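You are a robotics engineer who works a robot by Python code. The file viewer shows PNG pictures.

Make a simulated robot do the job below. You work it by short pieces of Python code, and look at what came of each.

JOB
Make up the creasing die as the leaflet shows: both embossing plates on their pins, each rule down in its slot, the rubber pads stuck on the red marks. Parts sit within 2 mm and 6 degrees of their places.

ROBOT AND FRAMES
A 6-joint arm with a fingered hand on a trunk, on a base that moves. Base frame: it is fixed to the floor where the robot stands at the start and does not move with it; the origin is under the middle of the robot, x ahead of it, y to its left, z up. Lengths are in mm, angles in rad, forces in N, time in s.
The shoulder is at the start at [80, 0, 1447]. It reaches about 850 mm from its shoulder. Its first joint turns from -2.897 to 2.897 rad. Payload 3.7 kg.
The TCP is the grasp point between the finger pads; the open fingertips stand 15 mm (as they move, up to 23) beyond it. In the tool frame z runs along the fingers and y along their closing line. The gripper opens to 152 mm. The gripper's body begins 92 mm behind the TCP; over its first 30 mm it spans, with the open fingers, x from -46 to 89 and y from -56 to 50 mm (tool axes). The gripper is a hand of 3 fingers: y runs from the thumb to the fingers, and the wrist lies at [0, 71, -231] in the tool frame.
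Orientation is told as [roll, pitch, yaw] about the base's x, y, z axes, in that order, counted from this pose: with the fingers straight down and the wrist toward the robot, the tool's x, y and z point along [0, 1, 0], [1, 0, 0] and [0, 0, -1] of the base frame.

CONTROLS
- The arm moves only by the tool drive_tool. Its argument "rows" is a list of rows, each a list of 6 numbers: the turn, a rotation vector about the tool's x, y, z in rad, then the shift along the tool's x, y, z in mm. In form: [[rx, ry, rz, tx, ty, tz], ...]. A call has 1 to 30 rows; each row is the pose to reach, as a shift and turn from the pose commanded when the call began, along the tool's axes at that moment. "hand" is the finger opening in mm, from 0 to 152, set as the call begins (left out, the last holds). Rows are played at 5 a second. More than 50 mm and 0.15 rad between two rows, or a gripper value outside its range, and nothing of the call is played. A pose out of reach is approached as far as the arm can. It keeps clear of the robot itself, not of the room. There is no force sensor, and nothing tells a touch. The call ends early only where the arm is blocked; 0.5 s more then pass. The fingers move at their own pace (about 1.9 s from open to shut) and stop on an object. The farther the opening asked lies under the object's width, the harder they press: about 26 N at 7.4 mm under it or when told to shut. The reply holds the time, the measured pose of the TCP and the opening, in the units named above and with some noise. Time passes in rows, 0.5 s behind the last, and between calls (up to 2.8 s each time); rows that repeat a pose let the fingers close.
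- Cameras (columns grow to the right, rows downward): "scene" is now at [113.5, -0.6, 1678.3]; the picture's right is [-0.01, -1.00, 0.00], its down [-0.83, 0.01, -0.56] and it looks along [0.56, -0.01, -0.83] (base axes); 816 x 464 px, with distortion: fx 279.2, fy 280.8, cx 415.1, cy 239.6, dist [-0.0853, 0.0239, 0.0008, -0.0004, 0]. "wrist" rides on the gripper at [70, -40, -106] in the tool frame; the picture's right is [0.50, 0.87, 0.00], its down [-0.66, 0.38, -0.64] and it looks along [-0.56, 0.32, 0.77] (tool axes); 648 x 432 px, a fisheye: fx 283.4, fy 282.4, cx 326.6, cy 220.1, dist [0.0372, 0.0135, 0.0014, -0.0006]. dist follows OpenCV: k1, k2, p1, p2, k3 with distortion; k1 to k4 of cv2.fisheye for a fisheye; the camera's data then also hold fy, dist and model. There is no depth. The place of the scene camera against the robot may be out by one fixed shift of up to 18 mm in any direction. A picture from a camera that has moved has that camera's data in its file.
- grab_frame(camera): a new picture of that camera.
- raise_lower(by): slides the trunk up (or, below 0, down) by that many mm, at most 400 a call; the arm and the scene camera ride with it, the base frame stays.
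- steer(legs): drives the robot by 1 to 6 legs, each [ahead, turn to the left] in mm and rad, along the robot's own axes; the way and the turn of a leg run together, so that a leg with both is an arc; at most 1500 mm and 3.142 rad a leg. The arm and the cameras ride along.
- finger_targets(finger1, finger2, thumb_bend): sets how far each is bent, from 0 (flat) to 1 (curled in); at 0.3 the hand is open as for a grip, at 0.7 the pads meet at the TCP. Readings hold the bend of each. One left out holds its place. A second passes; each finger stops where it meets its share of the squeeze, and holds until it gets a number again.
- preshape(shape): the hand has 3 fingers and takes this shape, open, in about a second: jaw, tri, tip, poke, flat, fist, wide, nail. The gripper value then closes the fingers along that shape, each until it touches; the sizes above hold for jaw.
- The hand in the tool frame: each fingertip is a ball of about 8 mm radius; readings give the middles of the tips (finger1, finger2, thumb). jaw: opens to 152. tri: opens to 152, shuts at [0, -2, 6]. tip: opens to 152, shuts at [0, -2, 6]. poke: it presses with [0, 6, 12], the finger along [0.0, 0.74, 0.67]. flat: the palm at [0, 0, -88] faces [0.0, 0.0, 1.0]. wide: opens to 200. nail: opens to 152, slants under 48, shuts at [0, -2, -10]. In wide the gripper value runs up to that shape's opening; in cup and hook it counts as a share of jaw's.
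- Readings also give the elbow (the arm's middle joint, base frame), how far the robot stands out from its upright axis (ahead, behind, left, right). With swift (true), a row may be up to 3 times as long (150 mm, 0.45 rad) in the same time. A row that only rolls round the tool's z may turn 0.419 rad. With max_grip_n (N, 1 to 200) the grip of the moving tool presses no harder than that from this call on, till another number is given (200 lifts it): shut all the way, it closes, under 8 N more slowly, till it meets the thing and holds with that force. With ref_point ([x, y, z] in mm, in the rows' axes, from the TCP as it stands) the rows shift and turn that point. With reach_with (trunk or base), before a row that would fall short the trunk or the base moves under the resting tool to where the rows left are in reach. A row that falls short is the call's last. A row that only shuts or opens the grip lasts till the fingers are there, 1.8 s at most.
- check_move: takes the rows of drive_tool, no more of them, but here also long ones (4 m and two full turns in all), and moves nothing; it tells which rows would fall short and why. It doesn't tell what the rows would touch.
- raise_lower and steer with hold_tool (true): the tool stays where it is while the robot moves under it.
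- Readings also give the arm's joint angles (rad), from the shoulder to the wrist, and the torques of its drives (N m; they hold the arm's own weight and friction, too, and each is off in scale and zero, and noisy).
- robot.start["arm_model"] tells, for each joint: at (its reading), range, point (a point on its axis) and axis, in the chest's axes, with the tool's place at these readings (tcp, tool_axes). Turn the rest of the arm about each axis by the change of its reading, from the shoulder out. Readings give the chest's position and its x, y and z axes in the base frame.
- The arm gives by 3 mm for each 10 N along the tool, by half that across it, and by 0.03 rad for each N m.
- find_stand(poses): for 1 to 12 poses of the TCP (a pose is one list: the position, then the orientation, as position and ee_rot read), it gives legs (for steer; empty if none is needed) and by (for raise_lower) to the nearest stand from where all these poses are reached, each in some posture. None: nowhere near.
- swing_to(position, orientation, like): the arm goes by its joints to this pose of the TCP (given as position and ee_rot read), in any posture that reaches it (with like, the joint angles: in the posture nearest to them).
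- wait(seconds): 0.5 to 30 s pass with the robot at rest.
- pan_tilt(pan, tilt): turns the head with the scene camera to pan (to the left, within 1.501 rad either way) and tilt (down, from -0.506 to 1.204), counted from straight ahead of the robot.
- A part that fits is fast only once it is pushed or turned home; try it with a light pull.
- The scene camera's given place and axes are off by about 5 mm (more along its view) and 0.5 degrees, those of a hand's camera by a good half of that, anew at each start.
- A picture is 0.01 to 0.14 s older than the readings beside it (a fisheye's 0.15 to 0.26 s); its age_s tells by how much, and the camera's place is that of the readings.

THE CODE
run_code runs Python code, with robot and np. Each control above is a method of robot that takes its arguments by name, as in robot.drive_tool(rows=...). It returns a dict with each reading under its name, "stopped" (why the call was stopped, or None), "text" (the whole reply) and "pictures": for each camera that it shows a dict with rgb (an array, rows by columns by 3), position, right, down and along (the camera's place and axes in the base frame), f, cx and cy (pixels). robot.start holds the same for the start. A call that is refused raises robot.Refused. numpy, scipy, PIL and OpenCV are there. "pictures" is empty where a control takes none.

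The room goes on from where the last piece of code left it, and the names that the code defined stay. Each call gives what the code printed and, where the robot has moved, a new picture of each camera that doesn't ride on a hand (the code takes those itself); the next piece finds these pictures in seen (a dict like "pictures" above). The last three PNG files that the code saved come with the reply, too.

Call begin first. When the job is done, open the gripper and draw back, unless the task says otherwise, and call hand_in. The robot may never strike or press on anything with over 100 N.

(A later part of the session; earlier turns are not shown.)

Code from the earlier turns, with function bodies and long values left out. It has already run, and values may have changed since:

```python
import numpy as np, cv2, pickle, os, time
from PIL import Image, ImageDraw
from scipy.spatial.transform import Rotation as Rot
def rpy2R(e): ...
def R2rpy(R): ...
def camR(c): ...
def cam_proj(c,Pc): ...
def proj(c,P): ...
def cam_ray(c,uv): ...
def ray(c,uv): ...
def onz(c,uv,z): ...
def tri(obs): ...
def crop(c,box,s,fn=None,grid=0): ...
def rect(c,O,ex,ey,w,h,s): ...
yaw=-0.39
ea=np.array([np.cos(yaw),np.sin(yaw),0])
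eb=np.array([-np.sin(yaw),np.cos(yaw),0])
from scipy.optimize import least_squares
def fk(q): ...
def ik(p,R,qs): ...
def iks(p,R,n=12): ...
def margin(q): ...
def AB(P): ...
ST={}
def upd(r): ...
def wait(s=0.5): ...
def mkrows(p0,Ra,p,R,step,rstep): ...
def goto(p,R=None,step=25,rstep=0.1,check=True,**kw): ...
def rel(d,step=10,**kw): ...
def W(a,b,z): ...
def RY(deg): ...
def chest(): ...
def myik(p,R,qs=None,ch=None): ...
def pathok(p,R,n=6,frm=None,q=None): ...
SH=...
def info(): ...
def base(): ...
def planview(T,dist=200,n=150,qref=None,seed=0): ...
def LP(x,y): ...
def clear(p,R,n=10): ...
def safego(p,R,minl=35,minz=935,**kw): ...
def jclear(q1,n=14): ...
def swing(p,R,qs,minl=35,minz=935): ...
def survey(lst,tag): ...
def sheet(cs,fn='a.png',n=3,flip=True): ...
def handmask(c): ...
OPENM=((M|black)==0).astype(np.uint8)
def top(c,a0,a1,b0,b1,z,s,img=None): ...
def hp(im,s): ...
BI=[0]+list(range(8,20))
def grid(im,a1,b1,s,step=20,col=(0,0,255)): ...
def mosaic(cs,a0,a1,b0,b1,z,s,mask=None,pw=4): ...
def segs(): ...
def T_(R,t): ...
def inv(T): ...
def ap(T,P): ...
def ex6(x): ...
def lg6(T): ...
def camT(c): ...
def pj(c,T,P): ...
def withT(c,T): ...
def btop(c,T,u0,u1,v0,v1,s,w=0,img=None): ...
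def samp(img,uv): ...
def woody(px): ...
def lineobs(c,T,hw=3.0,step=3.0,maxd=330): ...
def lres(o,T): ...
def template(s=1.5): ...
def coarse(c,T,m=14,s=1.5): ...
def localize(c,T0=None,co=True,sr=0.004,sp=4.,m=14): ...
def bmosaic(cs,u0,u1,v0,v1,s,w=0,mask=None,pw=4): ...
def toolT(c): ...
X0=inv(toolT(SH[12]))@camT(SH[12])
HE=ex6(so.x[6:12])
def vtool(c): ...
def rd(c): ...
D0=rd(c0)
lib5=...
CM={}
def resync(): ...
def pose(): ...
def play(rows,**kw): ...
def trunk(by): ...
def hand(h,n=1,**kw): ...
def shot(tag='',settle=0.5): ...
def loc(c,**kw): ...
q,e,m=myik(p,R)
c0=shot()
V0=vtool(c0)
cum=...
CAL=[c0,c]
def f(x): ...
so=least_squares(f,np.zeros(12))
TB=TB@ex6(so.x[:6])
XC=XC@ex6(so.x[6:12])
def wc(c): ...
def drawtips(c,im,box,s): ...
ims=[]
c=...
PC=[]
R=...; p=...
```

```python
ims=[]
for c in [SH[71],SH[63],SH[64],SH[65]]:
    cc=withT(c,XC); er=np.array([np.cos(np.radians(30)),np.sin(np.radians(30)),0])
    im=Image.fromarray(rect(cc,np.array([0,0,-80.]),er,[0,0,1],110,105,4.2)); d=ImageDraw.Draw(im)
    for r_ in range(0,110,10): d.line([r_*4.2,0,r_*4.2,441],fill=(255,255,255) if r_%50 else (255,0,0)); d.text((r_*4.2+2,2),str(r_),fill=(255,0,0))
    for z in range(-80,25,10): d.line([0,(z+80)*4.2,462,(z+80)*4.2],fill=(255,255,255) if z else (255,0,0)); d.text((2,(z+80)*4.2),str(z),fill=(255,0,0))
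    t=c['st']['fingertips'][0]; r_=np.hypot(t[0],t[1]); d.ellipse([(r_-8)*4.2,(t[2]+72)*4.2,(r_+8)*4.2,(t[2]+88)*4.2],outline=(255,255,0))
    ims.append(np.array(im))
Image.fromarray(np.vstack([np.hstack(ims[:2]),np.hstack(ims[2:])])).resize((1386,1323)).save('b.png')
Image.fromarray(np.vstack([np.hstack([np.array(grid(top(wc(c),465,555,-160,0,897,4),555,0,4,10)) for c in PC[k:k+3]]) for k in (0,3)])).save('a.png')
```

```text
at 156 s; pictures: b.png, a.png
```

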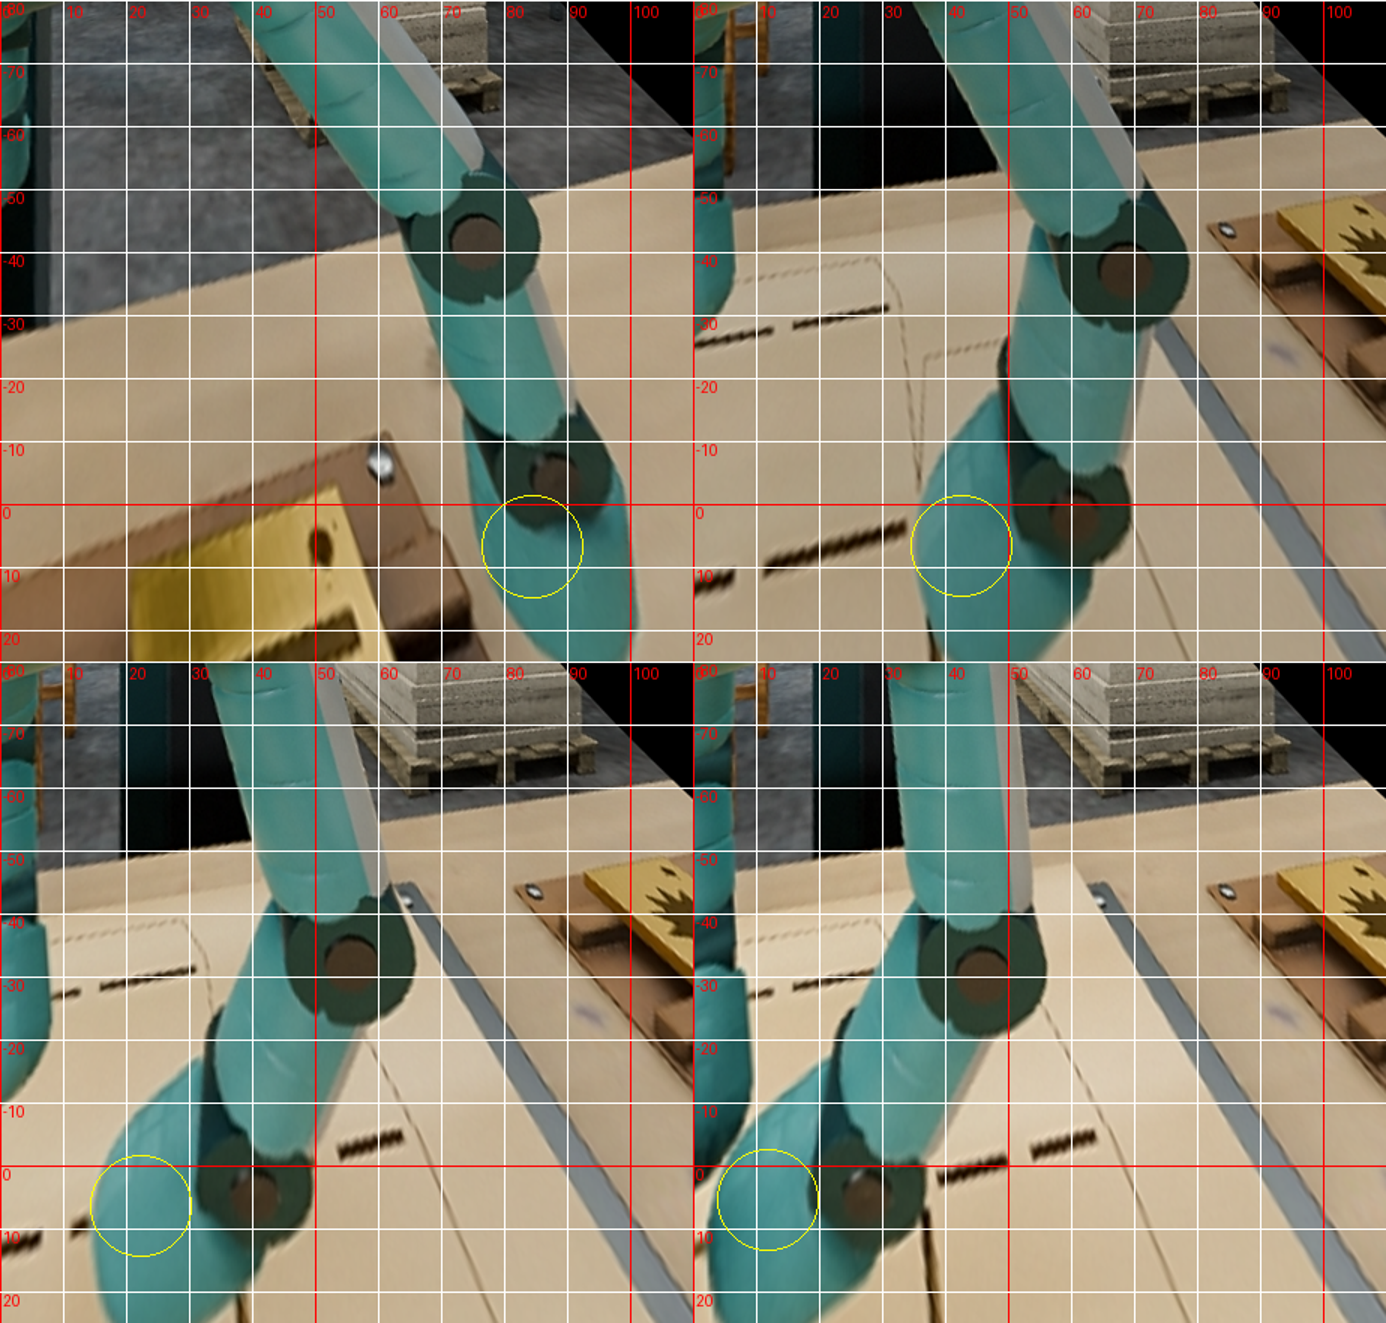

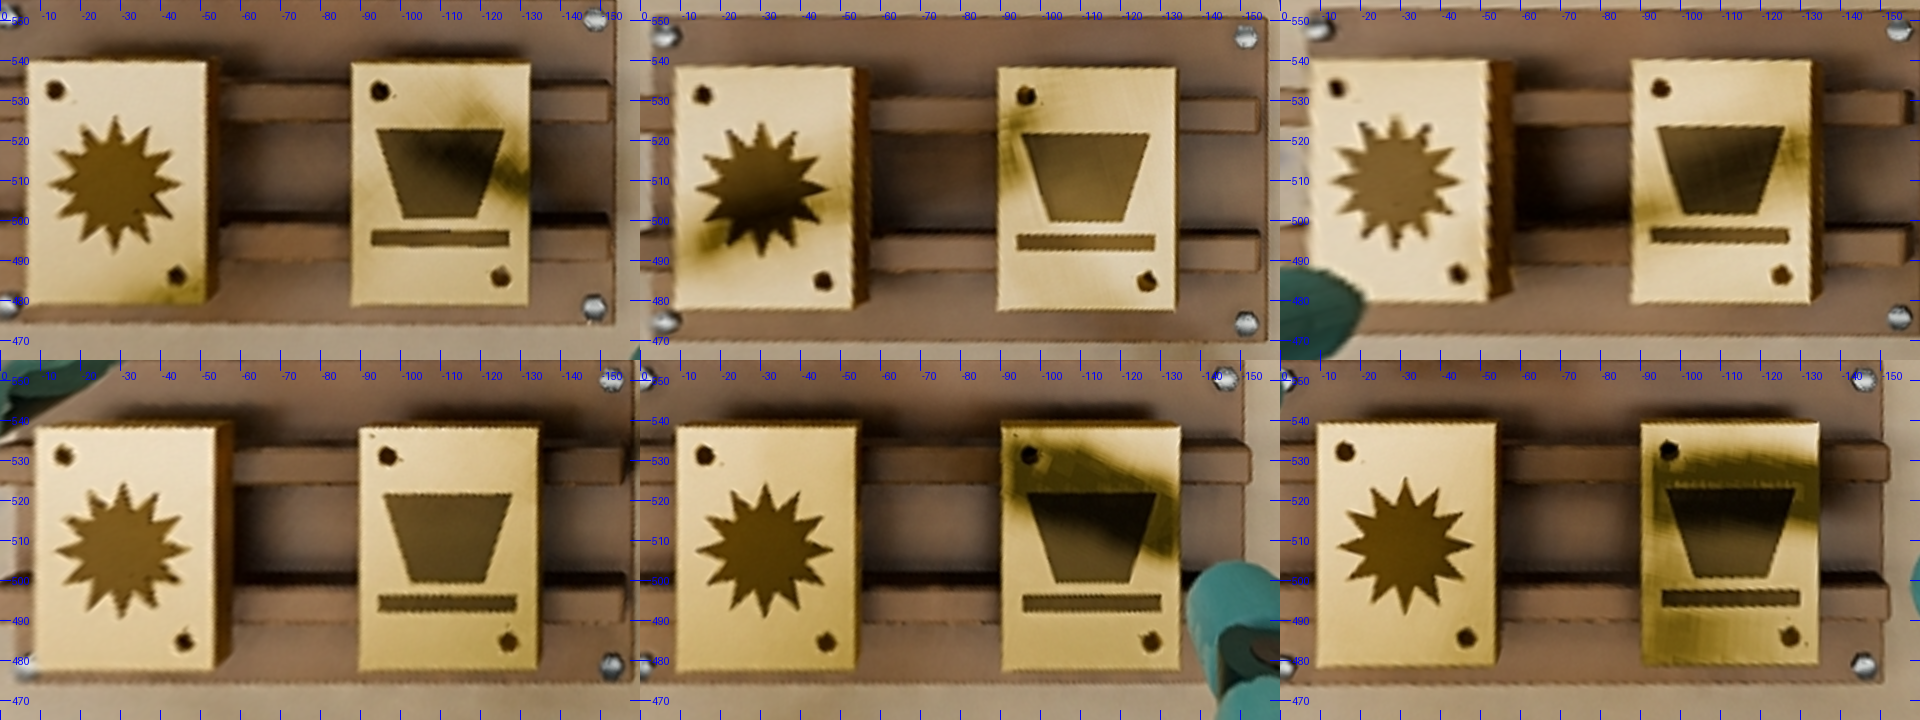

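```python
PINS=[(23,80),(-23,50),(23,-50),(-23,-80)]
def side(c,T,P,w=16,h0=-5,h1=11,s=20):
    d=np.array(P,float)-T[:3,3]; d[2]=0; d/=np.linalg.norm(d); e=np.array([d[1],-d[0],0])
    im=Image.fromarray(rect(withT(c,T),np.array(P)-e*w/2+[0,0,h1],e,[0,0,-1],w,h1-h0,s)); dr=ImageDraw.Draw(im)
    for z in range(h0,h1): dr.line([0,(h1-z)*s,10 if z else 40,(h1-z)*s],fill=(255,0,0))
    for x in range(w): dr.line([x*s,0,x*s,10 if x!=w/2 else 30],fill=(255,0,0))
    el=np.degrees(np.arctan2(T[2,3]-P[2],np.linalg.norm((np.array(P)-T[:3,3])[:2]))); dr.text((30,20),'%d el %.0f'%(c['i'],el),fill=(0,0,255))
    return np.array(im)
cand=[]
for c in SH:
    if 'T' not in c or c['fit'][0]<200: continue
    for p in PINS:
        P=np.r_[p,0.]; d=P-c['T'][:3,3]; uv=pj(c,c['T'],P)[0].astype(int)
        if 5<uv[0]<640 and 5<uv[1]<400 and OPENM[uv[1],uv[0]]: cand.append((np.linalg.norm(d)**2/np.linalg.norm(d[:2]),c['i'],P))
cand.sort(key=lambda x:x[0])
ims=[side(SH[i],SH[i]['T'],P) for _,i,P in cand[:20:2]]
row3=[cv2.resize(top(wc(PC[k]),a-8,a+8,b-8,b+8,899,20),(320,320)) for k,a,b in [(4,531,-97),(5,532,-97),(5,486,-127),(1,484,-127),(1,531,-97)]]
Image.fromarray(np.vstack([np.hstack(ims[:5]),np.hstack(ims[5:]),np.hstack(row3)])).save('a.png')
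```

```text
at 156 s; pictures: a.png
```

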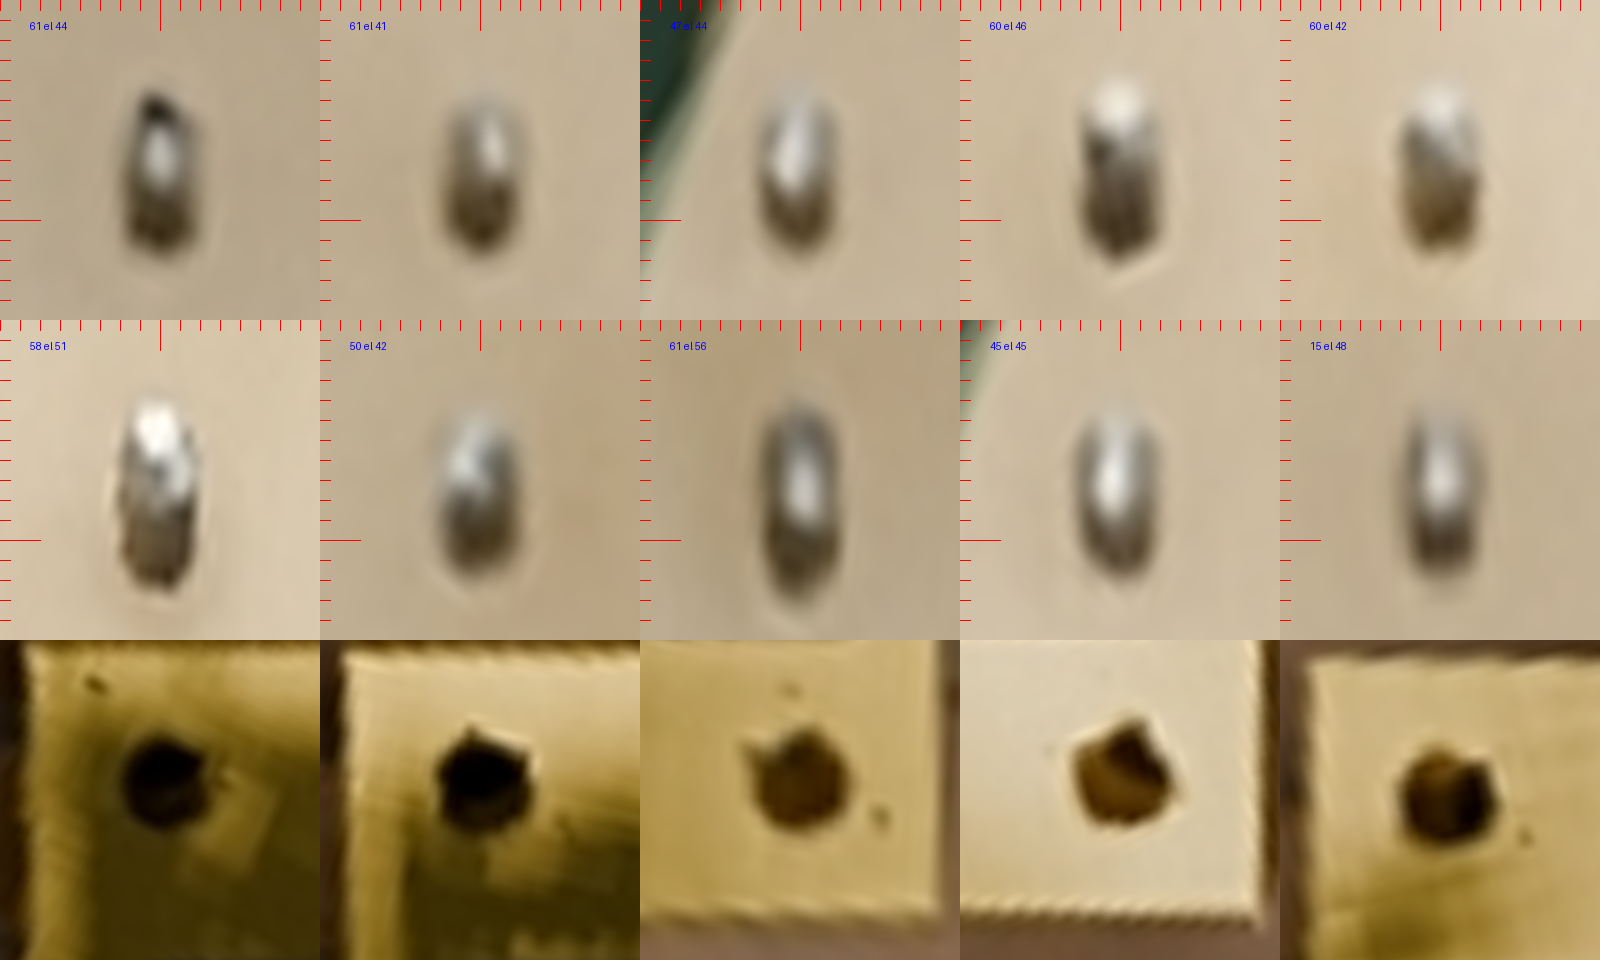

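```python
lib6=r'''
def poly_edges(pts,z=0,step=1.5,trim=1.0,pol=0,closed=True):
    """points counter-clockwise (u,v); normal points outward; pol=+1: outside brighter"""
    E=[]; pts=[np.array(p,float) for p in pts]
    for p,q in zip(pts,pts[1:]+(pts[:1] if closed else [])):
        L=np.linalg.norm(q-p); d=(q-p)/L; n=np.array([d[1],-d[0]])
        for t in np.linspace(trim,L-trim,max(2,int((L-2*trim)/step)+1)): E.append(np.r_[p+d*t,z,d,0,n,0,pol])
    return np.array(E)
def circ_edges(c,r,pol=1,n=10,z=0):
    return np.array([[c[0]+r*np.cos(t),c[1]+r*np.sin(t),z,-np.sin(t),np.cos(t),0,np.cos(t),np.sin(t),0,pol] for t in np.linspace(0,2*np.pi,n,endpoint=False)])
def tealmask(px): return (px[...,1]>px[...,0]+6)&(px[...,2]>px[...,0]-4)
def edgeobs(c,Tc,E,hw,ming=6,chan=None,teal=True):
    """Tc: part in the camera"""
    P=ap(Tc,E[:,:3]); u0=cam_proj(c,P); td=cam_proj(c,ap(Tc,E[:,:3]+.1*E[:,3:6]))-u0; nd=cam_proj(c,ap(Tc,E[:,:3]+.1*E[:,6:9]))-u0
    td/=np.linalg.norm(td,axis=1)[:,None]; n=np.stack([td[:,1],-td[:,0]],1); n*=np.sign((n*nd).sum(1)+1e-12)[:,None]
    ts=np.arange(-hw-1.5,hw+1.51,0.25); px=0
    for o in (-1,0,1): px=px+samp(c['rgb'],u0[:,None]+n[:,None]*ts[None,:,None]+td[:,None]*o)/3
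    G=px[:,4:]-px[:,:-4]; tg=ts[2:-2]
    lum=G@np.array([.35,.45,.2]) if chan is None else G@np.array(chan)
    g=np.where(E[:,9:10]==0,np.linalg.norm(G,axis=2)/1.73,lum*E[:,9:10])
    k=(g*np.exp(-0.5*(tg/(hw*0.9))**2)*(np.abs(tg)<=hw)).argmax(1)
    for it in range(3):
        k=np.clip(k,1,len(tg)-2); I=np.arange(len(E)); k=k+np.where(g[I,k+1]>g[I,k],1,np.where(g[I,k-1]>g[I,k],-1,0))
    k=np.clip(k,0,len(tg)-1); pk=g[I,k]; w=np.clip(g-0.5*pk[:,None],0,None)*(np.abs(tg[None]-tg[k][:,None])<=1.26)
    off=(w*tg).sum(1)/(w.sum(1)+1e-9)
    ok=(pk>ming)&(np.abs(off)<hw)&(u0[:,0]>3)&(u0[:,0]<644)&(u0[:,1]>3)&(u0[:,1]<428)
    if teal: ok&=~tealmask(px).any(1)
    return dict(E=E[ok],uv=(u0+n*off[:,None])[ok],n=n[ok],pk=pk[ok],off=off[ok],idx=np.nonzero(ok)[0])
def rob(e): return np.sign(e)*np.sqrt(2*np.log1p(e*e/2))
def fitpart(views,E,T0,sig,hws=(5,3,2,1.5),bias=True,**kw):
    """views: [(c, camera in frame F)], T0: part in F, sig: priors (rx,ry,rz,x,y,z in part axes)"""
    x=np.zeros(7); sig=np.r_[sig,0.3 if bias else 1e-3]
    for hw in hws:
        O=[edgeobs(c,inv(Tc)@T0@ex6(x),E(c,inv(Tc)@T0@ex6(x)) if callable(E) else E,hw,**kw) for c,Tc in views]
        def res(x): return np.concatenate([((cam_proj(c,ap(inv(Tc)@T0@ex6(x),o['E'][:,:3]))-o['uv'])*o['n']).sum(1)+x[6]*o['E'][:,9] for (c,Tc),o in zip(views,O) if len(o['E'])])
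        s=max(0.3,hw/5)
        so=least_squares(lambda x:np.r_[rob(res(x)/s),x/sig],x,x_scale=[.01]*3+[1]*4); x=so.x
    e=res(x)
    return T0@ex6(x),dict(n=len(e),rms=round(float(1.48*np.median(np.abs(e))),2),out=round(float(np.mean(np.abs(e)>1)),2),b=round(float(x[6]),2),sd=np.round(np.sqrt(np.diag(np.linalg.inv(so.jac.T@so.jac)))[:6]*[57.3,57.3,57.3,1,1,1],2),O=O,e=e)
def fs(I): return {k:v for k,v in I.items() if k not in('O','e')}
def overlay(c,Tc,E,s=4,pad=25,O=None,extra=None,box=None):
    uv=cam_proj(c,ap(Tc,E[:,:3]))
    if box is None: box=(int(max(0,uv[:,0].min()-pad)),int(max(0,uv[:,1].min()-pad)),int(min(648,uv[:,0].max()+pad)),int(min(432,uv[:,1].max()+pad)))
    im=crop(c,box,s); d=ImageDraw.Draw(im)
    def dots(uv,col):
        for u,v in uv:
            X=(u+.5-box[0])*s; Y=(v+.5-box[1])*s; d.ellipse([X-1,Y-1,X+1,Y+1],fill=col)
    dots(uv,(255,0,0))
    if O is not None: dots(O['uv'],(0,255,0))
    if extra is not None: dots(extra,(0,80,255))
    return im.transpose(Image.ROTATE_180)
def tile(ims,fn='a.png',n=3):
    ims=[Image.fromarray(i) if isinstance(i,np.ndarray) else i for i in ims]
    w=max(i.width for i in ims); h=max(i.height for i in ims); n=min(n,len(ims))
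    S=Image.new('RGB',(w*n,h*((len(ims)+n-1)//n)))
    for k,i in enumerate(ims): S.paste(i,(k%n*w,k//n*h))
    S.save(fn)
def Tz(deg,t=(0,0,0)): return T_(Rot.from_rotvec([0,0,np.radians(deg)]).as_matrix(),t)
def sh6(T):
    return 'pos %s rot %s'%(np.round(T[:3,3],2),np.round(Rot.from_matrix(T[:3,:3]).as_euler('xyz',degrees=True),2))
'''
open('lib6.py','w').write(lib6); exec(lib6)
TT=T_(np.stack([ea,eb,[0,0,1]],1),[0,0,0])
OUTL=poly_edges([(30,-22),(30,22),(-30,22),(-30,-22)],pol=-1,trim=2)
HOLES=np.vstack([circ_edges((23,15),2.3),circ_edges((-23,-15),2.3)])
def star(ro,ri): return poly_edges([((ro if k%2==0 else ri)*np.cos(k*np.pi/12),(ro if k%2==0 else ri)*np.sin(k*np.pi/12)) for k in range(24)],pol=1,trim=2,step=1.3)
EP={'cup':np.vstack([OUTL,HOLES,poly_edges([(13,-16),(13,16),(-9,9),(-9,-9)],pol=1),poly_edges([(-12.5,-17),(-12.5,17),(-16.5,17),(-16.5,-17)],pol=1,trim=1.5)]),'sun':np.vstack([OUTL,HOLES,star(17,10.5)])}
PP={'cup':(509,-111.5),'sun':(509,-31)}; FT={}
for k in EP:
    FT[k]=[]
    for c in PC:
        Tc=c['cmd']@XC
        T,I=fitpart([(c,Tc)],EP[k],TT@Tz(0,PP[k]+(899,)),[.005,.005,.03,3,3,3]); FT[k].append((c,inv(T)@Tc,T)); print(k,sh6(inv(TT)@T),fs(I))
tile([grid(bmosaic([dict(c,T=Tc) for c,Tc,T in FT[k]],-34,34,-26,26,14,pw=1),34,26,14,2) for k in EP])
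```

```text
cup pos [ 509.82 -110.32  898.04] rot [ 0.14  0.34 -0.1 ] {'n': 258, 'rms': 0.38, 'out': 0.09, 'b': 0.09, 'sd': array([0.22, 0.17, 0.07, 0.07, 0.03, 0.17])}
cup pos [ 508.5  -111.57  896.55] rot [1.2  0.4  0.14] {'n': 247, 'rms': 0.37, 'out': 0.11, 'b': 0.12, 'sd': array([0.21, 0.21, 0.08, 0.03, 0.04, 0.15])}
cup pos [ 510.23 -109.72  896.  ] rot [1.37 0.23 0.1 ] {'n': 243, 'rms': 0.35, 'out': 0.08, 'b': 0.09, 'sd': array([0.14, 0.18, 0.11, 0.03, 0.11, 0.16])}
cup pos [ 508.35 -112.27  897.51] rot [0.39 0.23 0.01] {'n': 258, 'rms': 0.35, 'out': 0.06, 'b': 0.01, 'sd': array([0.17, 0.15, 0.08, 0.08, 0.06, 0.17])}
cup pos [ 508.16 -112.66  897.24] rot [-0.4  -0.09  0.07] {'n': 252, 'rms': 0.39, 'out': 0.17, 'b': -0.12, 'sd': array([0.2 , 0.14, 0.06, 0.08, 0.03, 0.17])}
cup pos [ 510.   -112.41  897.87] rot [-0.51 -0.06 -0.03] {'n': 251, 'rms': 0.46, 'out': 0.13, 'b': 0.17, 'sd': array([0.22, 0.17, 0.07, 0.07, 0.03, 0.16])}
sun pos [509.81 -30.14 898.54] rot [ 0.2  -0.47 -0.37] {'n': 221, 'rms': 0.24, 'out': 0.0, 'b': -0.1, 'sd': array([0.14, 0.15, 0.1 , 0.09, 0.16, 0.23])}
sun pos [508.1  -31.64 897.95] rot [-0.08 -0.25 -0.18] {'n': 222, 'rms': 0.25, 'out': 0.0, 'b': -0.1, 'sd': array([0.11, 0.15, 0.11, 0.04, 0.15, 0.17])}
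sun pos [509.84 -30.21 897.56] rot [ 0.14  0.02 -0.15] {'n': 210, 'rms': 0.27, 'out': 0.01, 'b': -0.09, 'sd': array([0.12, 0.16, 0.14, 0.04, 0.25, 0.21])}
sun pos [508.34 -32.39 898.38] rot [ 0.25 -0.03 -0.23] {'n': 221, 'rms': 0.21, 'out': 0.0, 'b': -0.14, 'sd': array([0.12, 0.13, 0.11, 0.1 , 0.2 , 0.22])}
sun pos [508.68 -32.19 898.97] rot [-0.26 -0.24 -0.13] {'n': 222, 'rms': 0.23, 'out': 0.0, 'b': -0.03, 'sd': array([0.16, 0.13, 0.07, 0.08, 0.07, 0.18])}
sun pos [509.33 -32.06 898.47] rot [-0.21 -0.35 -0.1 ] {'n': 222, 'rms': 0.23, 'out': 0.0, 'b': -0.03, 'sd': array([0.16, 0.14, 0.07, 0.06, 0.06, 0.17])}
at 156 s; pictures: a.png
```

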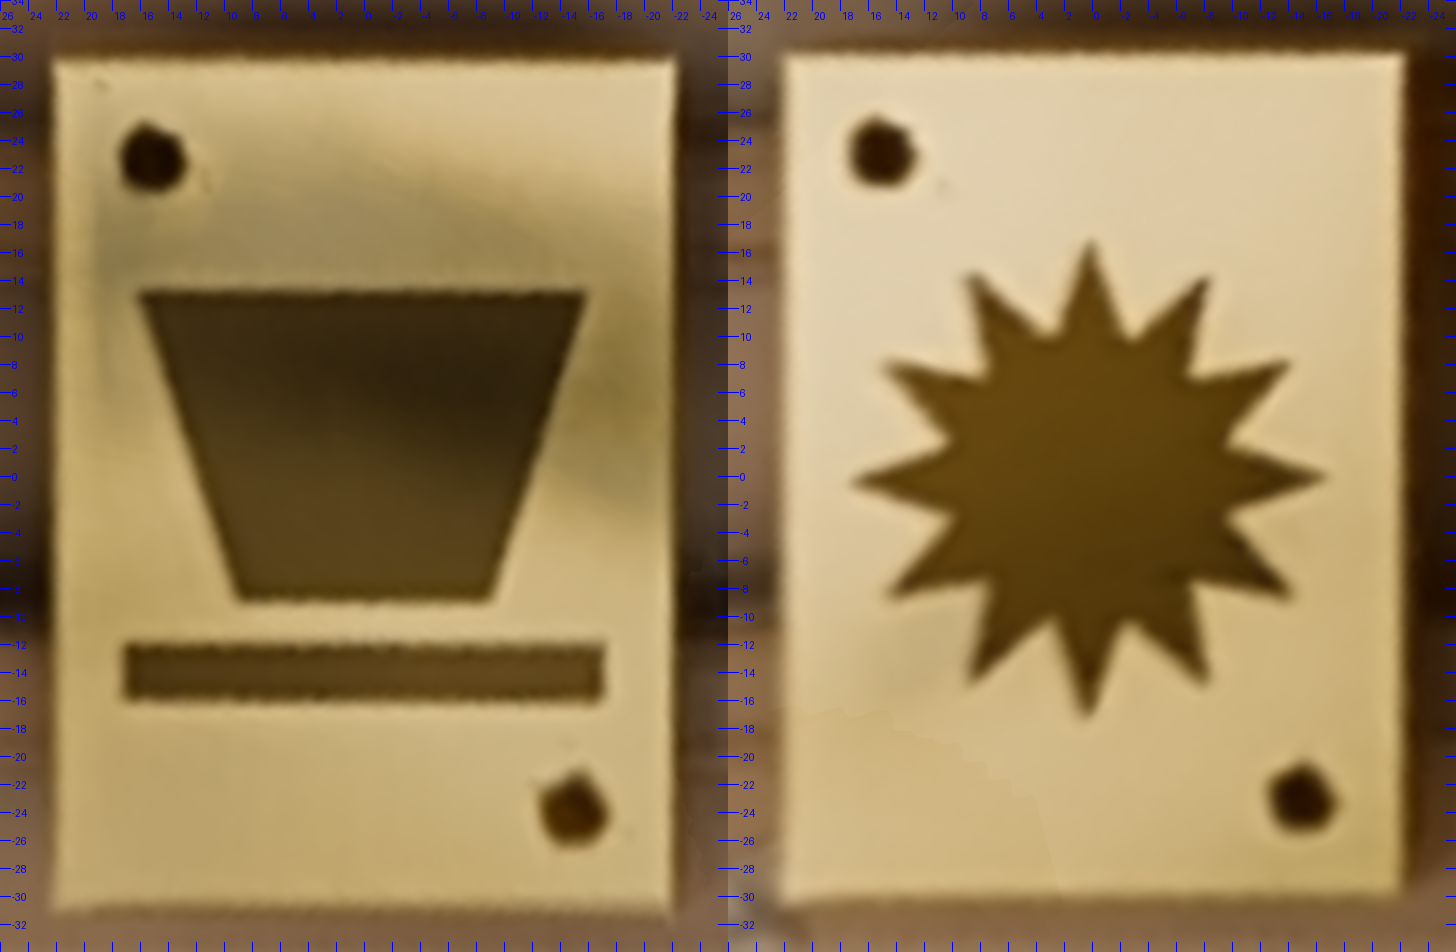

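```python
OUTL=poly_edges([(30,-22),(30,22),(-30,22),(-30,-22)],pol=-1,trim=2)
E0=np.vstack([OUTL,HOLES,HOLES])
for k in EP:
    FT[k]=[]
    for c in PC:
        Tc=c['cmd']@XC
        T,I=fitpart([(c,Tc)],E0,TT@Tz(0,PP[k]+(898.5,)),[.002,.002,.03,3,3,3]); FT[k].append((c,inv(T)@Tc,T)); print(k,sh6(inv(TT)@T),fs(I))
# offsets of the emblem's edges in each view
for k in EP:
    E=EP[k]; rows={}
    for c,Tc,T in FT[k]:
        o=edgeobs(c,inv(Tc),E,2.5); X=onz(withT(c,Tc),o['uv'],0); e=((X-o['E'][:,:3])*o['E'][:,6:9]).sum(1)
        if k=='cup':
            key=[(tuple(np.round(x[6:8],1)),round(x[:3]@x[6:9])) for x in o['E']]
            print(np.round(Tc[:3,3]),[(kk[0][0].item(),kk[0][1].item(),kk[1],round(float(np.median([a for a,b in zip(e,key) if b==kk])),2)) for kk in sorted(set(key)) if key.count(kk)>=2 and max(map(abs,kk[0]))>0.85 and key.count(kk)>1][:16])
tile([grid(bmosaic([dict(c,T=Tc) for c,Tc,T in FT[k]],-34,34,-26,26,14,pw=1),34,26,14,2) for k in EP])
ims=[]
for c,Tc,T in FT['sun'][:4]:
    im=Image.fromarray(rect(withT(c,Tc),[-35,-22,4],[1,0,0],[0,0,-1],70,24,12)); d=ImageDraw.Draw(im)
    for z in range(0,20,2): d.line([0,(z+4)*12,90,(z+4)*12],fill=(0,255,0)); d.text((0,(z+4)*12),str(z))
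    ims.append(im)
tile(ims,'b.png',2)
```

```text
cup pos [ 509.39 -110.35  898.18] rot [ 0.01 -0.2  -0.22] {'n': 170, 'rms': 0.14, 'out': 0.0, 'b': 0.12, 'sd': array([0.11, 0.1 , 0.06, 0.07, 0.04, 0.19])}
cup pos [ 508.03 -112.06  898.32] rot [-0.09 -0.03 -0.11] {'n': 170, 'rms': 0.11, 'out': 0.0, 'b': 0.19, 'sd': array([0.1 , 0.1 , 0.06, 0.03, 0.04, 0.13])}
cup pos [ 509.86 -111.35  898.49] rot [-0.08 -0.07 -0.14] {'n': 170, 'rms': 0.19, 'out': 0.0, 'b': 0.01, 'sd': array([0.09, 0.1 , 0.08, 0.04, 0.11, 0.17])}
cup pos [ 508.34 -112.48  898.04] rot [-0.04 -0.02 -0.07] {'n': 170, 'rms': 0.12, 'out': 0.0, 'b': -0.01, 'sd': array([0.1 , 0.09, 0.07, 0.08, 0.07, 0.18])}
cup pos [ 508.51 -112.47  898.34] rot [-0.06 -0.05  0.04] {'n': 163, 'rms': 0.18, 'out': 0.01, 'b': 0.12, 'sd': array([0.1 , 0.09, 0.06, 0.08, 0.03, 0.18])}
cup pos [ 509.39 -112.34  897.92] rot [-0.14 -0.19  0.08] {'n': 164, 'rms': 0.2, 'out': 0.01, 'b': 0.21, 'sd': array([0.11, 0.1 , 0.05, 0.06, 0.03, 0.16])}
sun pos [509.8  -29.96 898.19] rot [ 0.17 -0.15 -0.15] {'n': 169, 'rms': 0.16, 'out': 0.01, 'b': -0.11, 'sd': array([0.09, 0.1 , 0.09, 0.08, 0.15, 0.22])}
sun pos [508.14 -31.59 897.79] rot [-0.06 -0.04 -0.12] {'n': 170, 'rms': 0.17, 'out': 0.0, 'b': -0.12, 'sd': array([0.08, 0.1 , 0.09, 0.04, 0.16, 0.18])}
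sun pos [509.83 -30.27 897.46] rot [ 0.01 -0.01 -0.13] {'n': 158, 'rms': 0.18, 'out': 0.0, 'b': -0.12, 'sd': array([0.09, 0.1 , 0.13, 0.05, 0.28, 0.23])}
sun pos [508.2  -32.04 897.94] rot [ 0.09 -0.   -0.19] {'n': 169, 'rms': 0.13, 'out': 0.0, 'b': -0.24, 'sd': array([0.09, 0.09, 0.1 , 0.1 , 0.2 , 0.21])}
sun pos [508.71 -32.16 898.8 ] rot [ 0.01 -0.03 -0.09] {'n': 170, 'rms': 0.12, 'out': 0.0, 'b': 0.03, 'sd': array([0.1 , 0.09, 0.07, 0.08, 0.06, 0.16])}
sun pos [509.44 -32.1  898.48] rot [ 0.05 -0.08 -0.03] {'n': 170, 'rms': 0.12, 'out': 0.0, 'b': 0.07, 'sd': array([0.1 , 0.09, 0.06, 0.06, 0.06, 0.15])}
[ 64. -29. 158.] [(-1.0, -0.0, 9, -0.48), (-1.0, -0.0, 16, -0.98), (-1.0, -0.0, 30, -0.18), (-0.3, -1.0, 11, -0.18), (-0.3, 1.0, 11, -0.02), (0.0, -1.0, 17, 0.15), (0.0, -1.0, 22, -0.05), (0.0, 1.0, 17, 0.21), (0.0, 1.0, 22, -0.07), (1.0, -0.0, -12, 1.15), (1.0, -0.0, 13, 0.73), (1.0, -0.0, 30, -0.08)]
[ 25. -44. 143.] [(-1.0, -0.0, 9, -0.72), (-1.0, -0.0, 16, -1.13), (-1.0, -0.0, 30, -0.15), (-0.3, -1.0, 11, -0.33), (-0.3, 1.0, 11, -0.03), (0.0, -1.0, 17, -0.09), (0.0, -1.0, 22, -0.11), (0.0, 1.0, 17, 0.23), (0.0, 1.0, 22, -0.14), (1.0, -0.0, -12, 1.18), (1.0, -0.0, 13, 0.75), (1.0, -0.0, 30, -0.08)]
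[ 23. -95. 143.] [(-1.0, -0.0, 9, -0.7), (-1.0, -0.0, 16, -1.16), (-1.0, -0.0, 30, -0.08), (-0.3, -1.0, 11, -0.37), (-0.3, 1.0, 11, 0.23), (0.0, -1.0, 17, -0.15), (0.0, -1.0, 22, -0.0), (0.0, 1.0, 17, 0.46), (0.0, 1.0, 22, -0.02), (1.0, -0.0, -12, 1.11), (1.0, -0.0, 13, 0.71), (1.0, -0.0, 30, 0.01)]
[ 71. -55. 143.] [(-1.0, -0.0, 9, -0.34), (-1.0, -0.0, 16, -0.74), (-1.0, -0.0, 30, -0.08), (-0.3, -1.0, 11, -0.24), (-0.3, 1.0, 11, 0.14), (0.0, -1.0, 17, 0.01), (0.0, -1.0, 22, 0.01), (0.0, 1.0, 17, 0.3), (0.0, 1.0, 22, -0.03), (1.0, -0.0, -12, 1.05), (1.0, -0.0, 13, 0.65), (1.0, -0.0, 30, 0.04)]
[ 71.  24. 143.] [(-1.0, -0.0, 9, -0.45), (-1.0, -0.0, 16, -0.75), (-1.0, -0.0, 30, -0.15), (-0.3, -1.0, 11, 0.31), (-0.3, 1.0, 11, -0.33), (0.0, -1.0, 17, 0.47), (0.0, -1.0, 22, -0.07), (0.0, 1.0, 17, -0.14), (0.0, 1.0, 22, -0.06), (1.0, -0.0, -12, 1.12), (1.0, -0.0, 13, 0.88), (1.0, -0.0, 30, -0.07)]
[ 58.  23. 144.] [(-1.0, -0.0, 9, -0.47), (-1.0, -0.0, 16, -0.8), (-1.0, -0.0, 30, -0.25), (-0.3, -1.0, 11, 0.11), (-0.3, 1.0, 11, -0.3), (0.0, -1.0, 17, 0.48), (0.0, -1.0, 22, -0.07), (0.0, 1.0, 17, -0.01), (0.0, 1.0, 22, -0.08), (1.0, -0.0, -12, 1.11), (1.0, -0.0, 13, 0.81), (1.0, -0.0, 30, -0.13)]
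at 156 s; pictures: a.png, b.png
```

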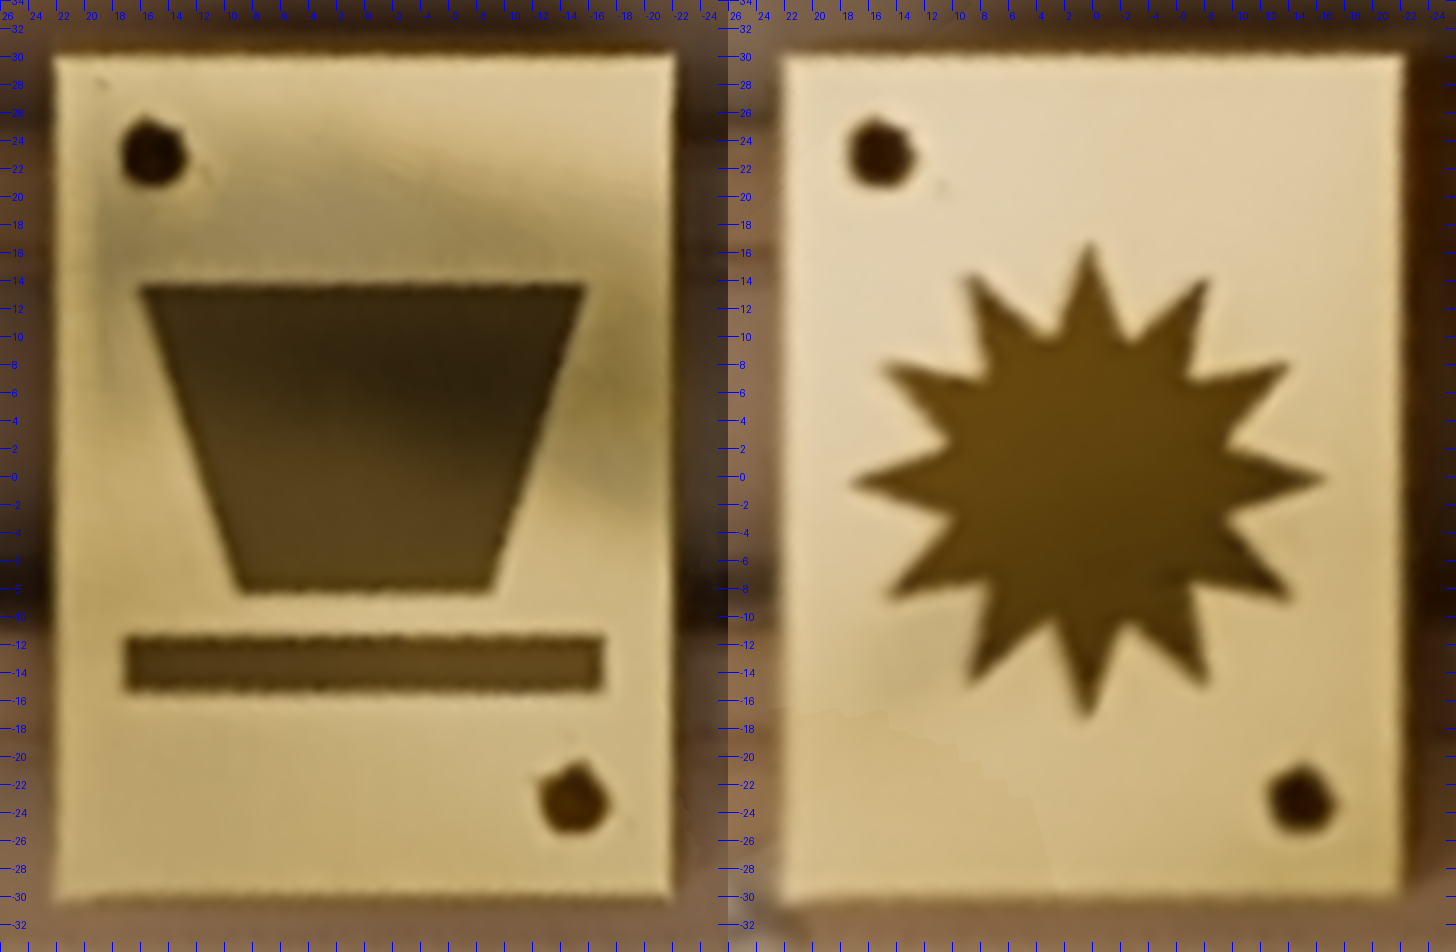

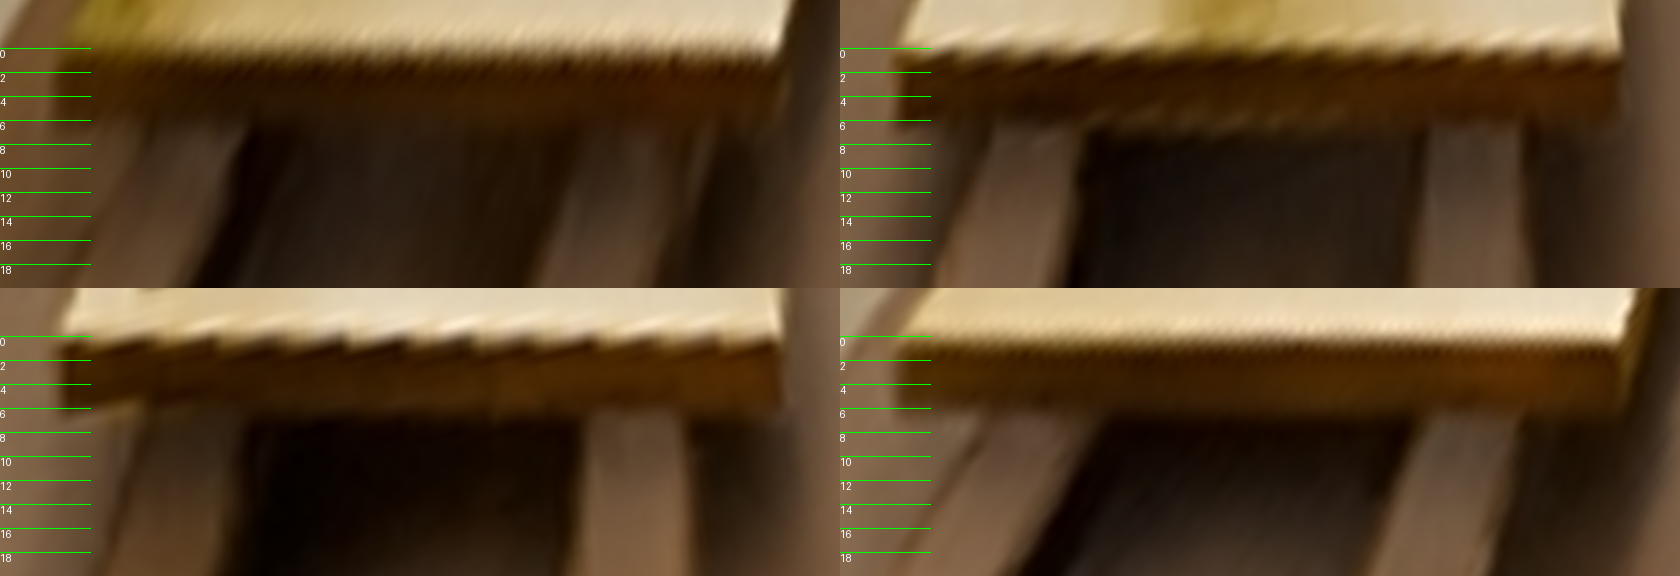

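```python
EP={'cup':np.vstack([OUTL,HOLES,poly_edges([(13.9,-16),(13.9,16),(-8.2,9),(-8.2,-9)],pol=1,z=.4),poly_edges([(-11.2,-17.1),(-11.2,17.1),(-15.3,17.1),(-15.3,-17.1)],pol=1,trim=1.5,z=.4)]),'sun':np.vstack([OUTL,HOLES,star(17,10.5)+[0,0,.4,0,0,0,0,0,0,0]])}
for k in EP:
    for c in PC[:3]:
        T,I=fitpart([(c,c['cmd']@XC)],EP[k],TT@Tz(0,PP[k]+(898.3,)),[.005,.005,.03,3,3,3]); print(k,sh6(inv(TT)@T),fs(I))
for dz in (-575,-550,-520,-480):
    print('dz',dz)
    for r_ in (240,280,320,360,400,440,480,520,560,590):
        q=np.array([0.1,0.4,0,1.4,0.3,-1.3,2.6]); rng_=[]
        for y in range(168,-1,-6):
            q1,e=ik(np.array([80+r_,0,dz],float),rpy2R([0,0,np.radians(-y)]),q)
            if e<0.5:
                q=q1
                if margin(q)>0.04 and q[3]>0.45: rng_.append(y)
        print('  r',r_,(min(rng_),max(rng_),len(rng_)) if rng_ else None,end=';')
    print()
```

```text
cup pos [ 509.37 -110.36  898.23] rot [ 0.   -0.53 -0.27] {'n': 258, 'rms': 0.11, 'out': 0.0, 'b': 0.09, 'sd': array([0.18, 0.14, 0.06, 0.06, 0.03, 0.14])}
cup pos [ 507.93 -111.94  897.95] rot [-0.32 -0.29 -0.13] {'n': 258, 'rms': 0.12, 'out': 0.0, 'b': 0.03, 'sd': array([0.15, 0.16, 0.06, 0.02, 0.03, 0.1 ])}
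cup pos [ 509.79 -111.26  898.36] rot [-0.05 -0.35 -0.24] {'n': 258, 'rms': 0.18, 'out': 0.0, 'b': -0.03, 'sd': array([0.11, 0.14, 0.08, 0.03, 0.08, 0.12])}
sun pos [509.8  -30.12 898.44] rot [ 0.25 -0.44 -0.35] {'n': 221, 'rms': 0.18, 'out': 0.0, 'b': -0.09, 'sd': array([0.14, 0.15, 0.1 , 0.08, 0.15, 0.22])}
sun pos [508.12 -31.79 898.04] rot [-0.02 -0.21 -0.18] {'n': 222, 'rms': 0.19, 'out': 0.0, 'b': -0.05, 'sd': array([0.11, 0.14, 0.1 , 0.04, 0.14, 0.16])}
sun pos [509.86 -30.45 897.67] rot [ 0.12  0.03 -0.16] {'n': 210, 'rms': 0.22, 'out': 0.0, 'b': -0.06, 'sd': array([0.11, 0.15, 0.14, 0.04, 0.24, 0.2 ])}
dz -575
  r 240 (84, 168, 15);  r 280 (78, 168, 16);  r 320 (72, 168, 17);  r 360 (66, 168, 18);  r 400 (54, 168, 20);  r 440 (42, 168, 22);  r 480 (84, 168, 15);  r 520 (114, 168, 10);  r 560 (162, 168, 2);  r 590 None;
dz -550
  r 240 (90, 168, 14);  r 280 (84, 168, 15);  r 320 (84, 168, 15);  r 360 (78, 168, 16);  r 400 (66, 168, 18);  r 440 (48, 168, 21);  r 480 (72, 168, 17);  r 520 (102, 168, 12);  r 560 (138, 168, 6);  r 590 None;
dz -520
  r 240 (96, 168, 13);  r 280 (96, 168, 13);  r 320 (90, 168, 14);  r 360 (84, 168, 15);  r 400 (78, 168, 16);  r 440 (72, 168, 17);  r 480 (54, 168, 20);  r 520 (90, 168, 14);  r 560 (120, 168, 9);  r 590 (156, 168, 3);
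dz -480
  r 240 (108, 168, 11);  r 280 (108, 168, 11);  r 320 (102, 168, 12);  r 360 (96, 168, 13);  r 400 (90, 168, 14);  r 440 (84, 168, 15);  r 480 (72, 168, 17);  r 520 (72, 168, 17);  r 560 (108, 168, 11);  r 590 (132, 168, 7);
at 156 s; pictures: none, as the robot has not moved
```

```python
lib7=r'''
def chestT(): cp,cR=chest(); u,s,vt=np.linalg.svd(cR); return T_(u@vt,cp)
def base():
    cp,cR=chest(); P=AB(cp)[0]; return float(P[0]),float(P[1]),float(np.arctan2(cR[1,0],cR[0,0])-yaw)
def steer(legs):
    h0=base()[2]; c0=chest()[0]; r=upd(robot.steer(legs=[[float(a),float(b)] for a,b in legs])); wait(0.5)
    c1=chest()[0]; Rz=Rot.from_rotvec([0,0,base()[2]-h0]).as_matrix(); t=c1-Rz@c0; t[2]=0
    CM['T']=T_(Rz,t)@CM['T']
    if r['stopped']: resync(); raise Exception('steer stopped')
def standat(a,b,h=0.,back=120):
    """base centre to (a,b), heading h; sideways travel happens at a=back"""
    a0,b0,h0=base(); legs=[]
    if abs(b-b0)>8:
        if abs(h0)>0.02: legs.append([0,-h0])
        legs.append([back-a0,0]); s=np.sign(b-b0); legs+=[[0,s*np.pi/2],[abs(b-b0),0],[0,-s*np.pi/2]]; steer(legs)
    a0,b0,h0=base(); legs=[]
    if abs(h0)>0.01: legs.append([0,-h0])
    if abs(a-a0)>3: legs.append([a-a0,0])
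    if abs(h)>0.01: legs.append([0,h])
    if legs: steer(legs)
    print('base',np.round(base(),3))
def swing(p,R,qs,minl=35,minz=935):
    q,e,m=myik(p,R,qs); cl=jclear(q)
    if e>0.5 or cl[0]<minl or cl[1]<minz: raise Exception('swing %s %s %s'%(q,e,cl))
    r=upd(robot.swing_to(position=[float(x) for x in p],orientation=[float(x) for x in R2rpy(R)],like=[float(x) for x in q]))
    CM['T']=T_(R,p)
    if r['stopped']: resync(); raise Exception('stopped')
def go(p,R=None,minm=0.02,**kw):
    if R is None: R=pose()[1]
    ok=pathok(p,R,8)
    if not ok[0] or ok[1]<minm or ok[2]<0.3: raise Exception('path %s'%(ok,))
    r=goto(p,R,**kw)
    if r['stopped']: raise Exception('stopped')
    return r
def goT(T,**kw): return go(T[:3,3],T[:3,:3],**kw)
def RB(deg): return TB[:3,:3]@rpy2R([0,0,np.radians(deg)])
def WB(u,v,w): return ap(TB,[u,v,w])[0]
def setTB(c):
    """re-anchor the board in the command frame from one localized shot (keeps it level)"""
    global TB
    B=c['cmd']@XC@inv(c['T']); dy=Rot.from_matrix(TB[:3,:3].T@B[:3,:3]).as_rotvec()[2]
    R=TB[:3,:3]@Rot.from_rotvec([0,0,dy]).as_matrix(); tb=(c['T']@inv(XC))[:3,3]
    TB=T_(R,c['cmd'][:3,3]-R@tb)
'''
open('lib7.py','w').write(lib7); exec(lib7)
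go(W(500,-60,990),RY(-160)); go(W(580,110,1020),RY(-145)); hand(100)
standat(175,335); info()
c=shot(); loc(c,m=20); print(c['fit'],sh6(inv(TB)@c['cmd']@XC@inv(c['T'])))
```

```text
base [177.6 338.9  -0. ]
tcp [ 587.5  338.3 1020. ] rp [0. 0.] yawT -145.1 q [ 0.14  0.02  0.    2.17  0.45 -1.63  2.55] grip 100.4 t 173.8
(404, 0.07, 0.0) pos [ 3.81  0.08 -1.41] rot [ 0.11 -0.01  0.06]
at 174 s; pictures: scene
```

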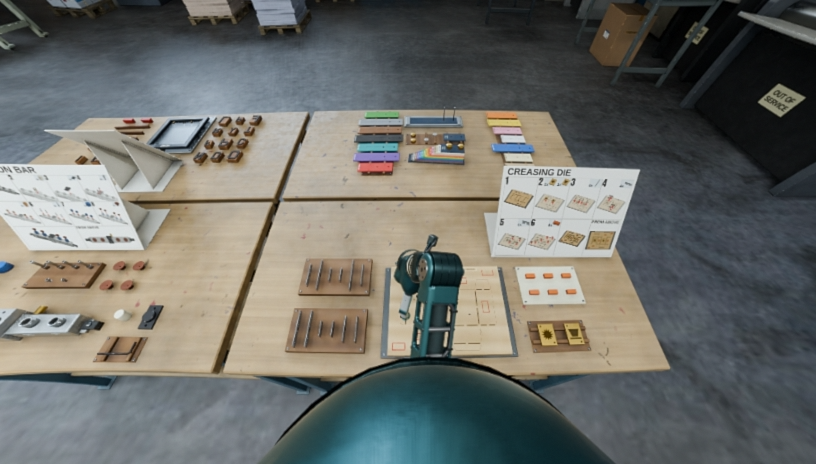

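```python
p=W(620,330,1020); R=RY(130); q,e,m=myik(p,R,[0,0.2,0,1.9,-0.5,-1.6,-2.3]); print(q,e,m,jclear(q))
swing(p,R,q); info()
go(WB(0,65,45),RB(95)); c=shot(); loc(c); print(c['fit'],sh6(inv(TB)@c['cmd']@XC@inv(c['T']))); TB_old=TB.copy(); setTB(c)
DRIFT=TB@inv(TB_old)
hand(90)
PLT={k:DRIFT@TT@Tz(-0.1,PP[k]+(898.2,)) for k in PP}
tgt=PLT['cup']
go(W(520,60,960),RY(95)); go(ap(tgt,[0,0,30])[0],tgt[:3,:3]@rpy2R([0,0,np.pi/2])); c=shot('cup')
T,I=fitpart([(c,c['cmd']@XC)],EP['cup'],tgt,[.005,.005,.03,3,3,3],hws=(8,5,3,2,1.5)); print(sh6(inv(TT)@T),fs(I)); info()
tile([Image.fromarray(c['rgb'][::-1,::-1]),overlay(c,inv(c['cmd']@XC)@T,EP['cup'])])
```

```text
[-0.142  0.141  0.     2.007 -0.584 -1.704 -2.34 ] 3.364601281930131e-13 0.30300231998302474 (1000000000, 972)
tcp [ 620.  330. 1020.] rp [0. 0.] yawT 130.0 q [-0.14  0.14  0.    2.   -0.58 -1.7  -2.34] grip 100.4 t 180.1
(426, 0.11, 0.0) pos [0.27 0.2  0.31] rot [ 0.05 -0.14  0.09]
pos [ 510.3  -111.44  897.57] rot [-0.22 -0.53 -0.4 ] {'n': 258, 'rms': 0.14, 'out': 0.0, 'b': 0.11, 'sd': array([0.15, 0.12, 0.06, 0.07, 0.04, 0.14])}
tcp [ 509.7 -111.5  928.6] rp [0. 0.] yawT 90.0 q [ 0.98  0.5   0.    1.1  -0.43 -1.03 -2.44] grip 89.5 t 188.7
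at 189 s; pictures: scene, a.png
```

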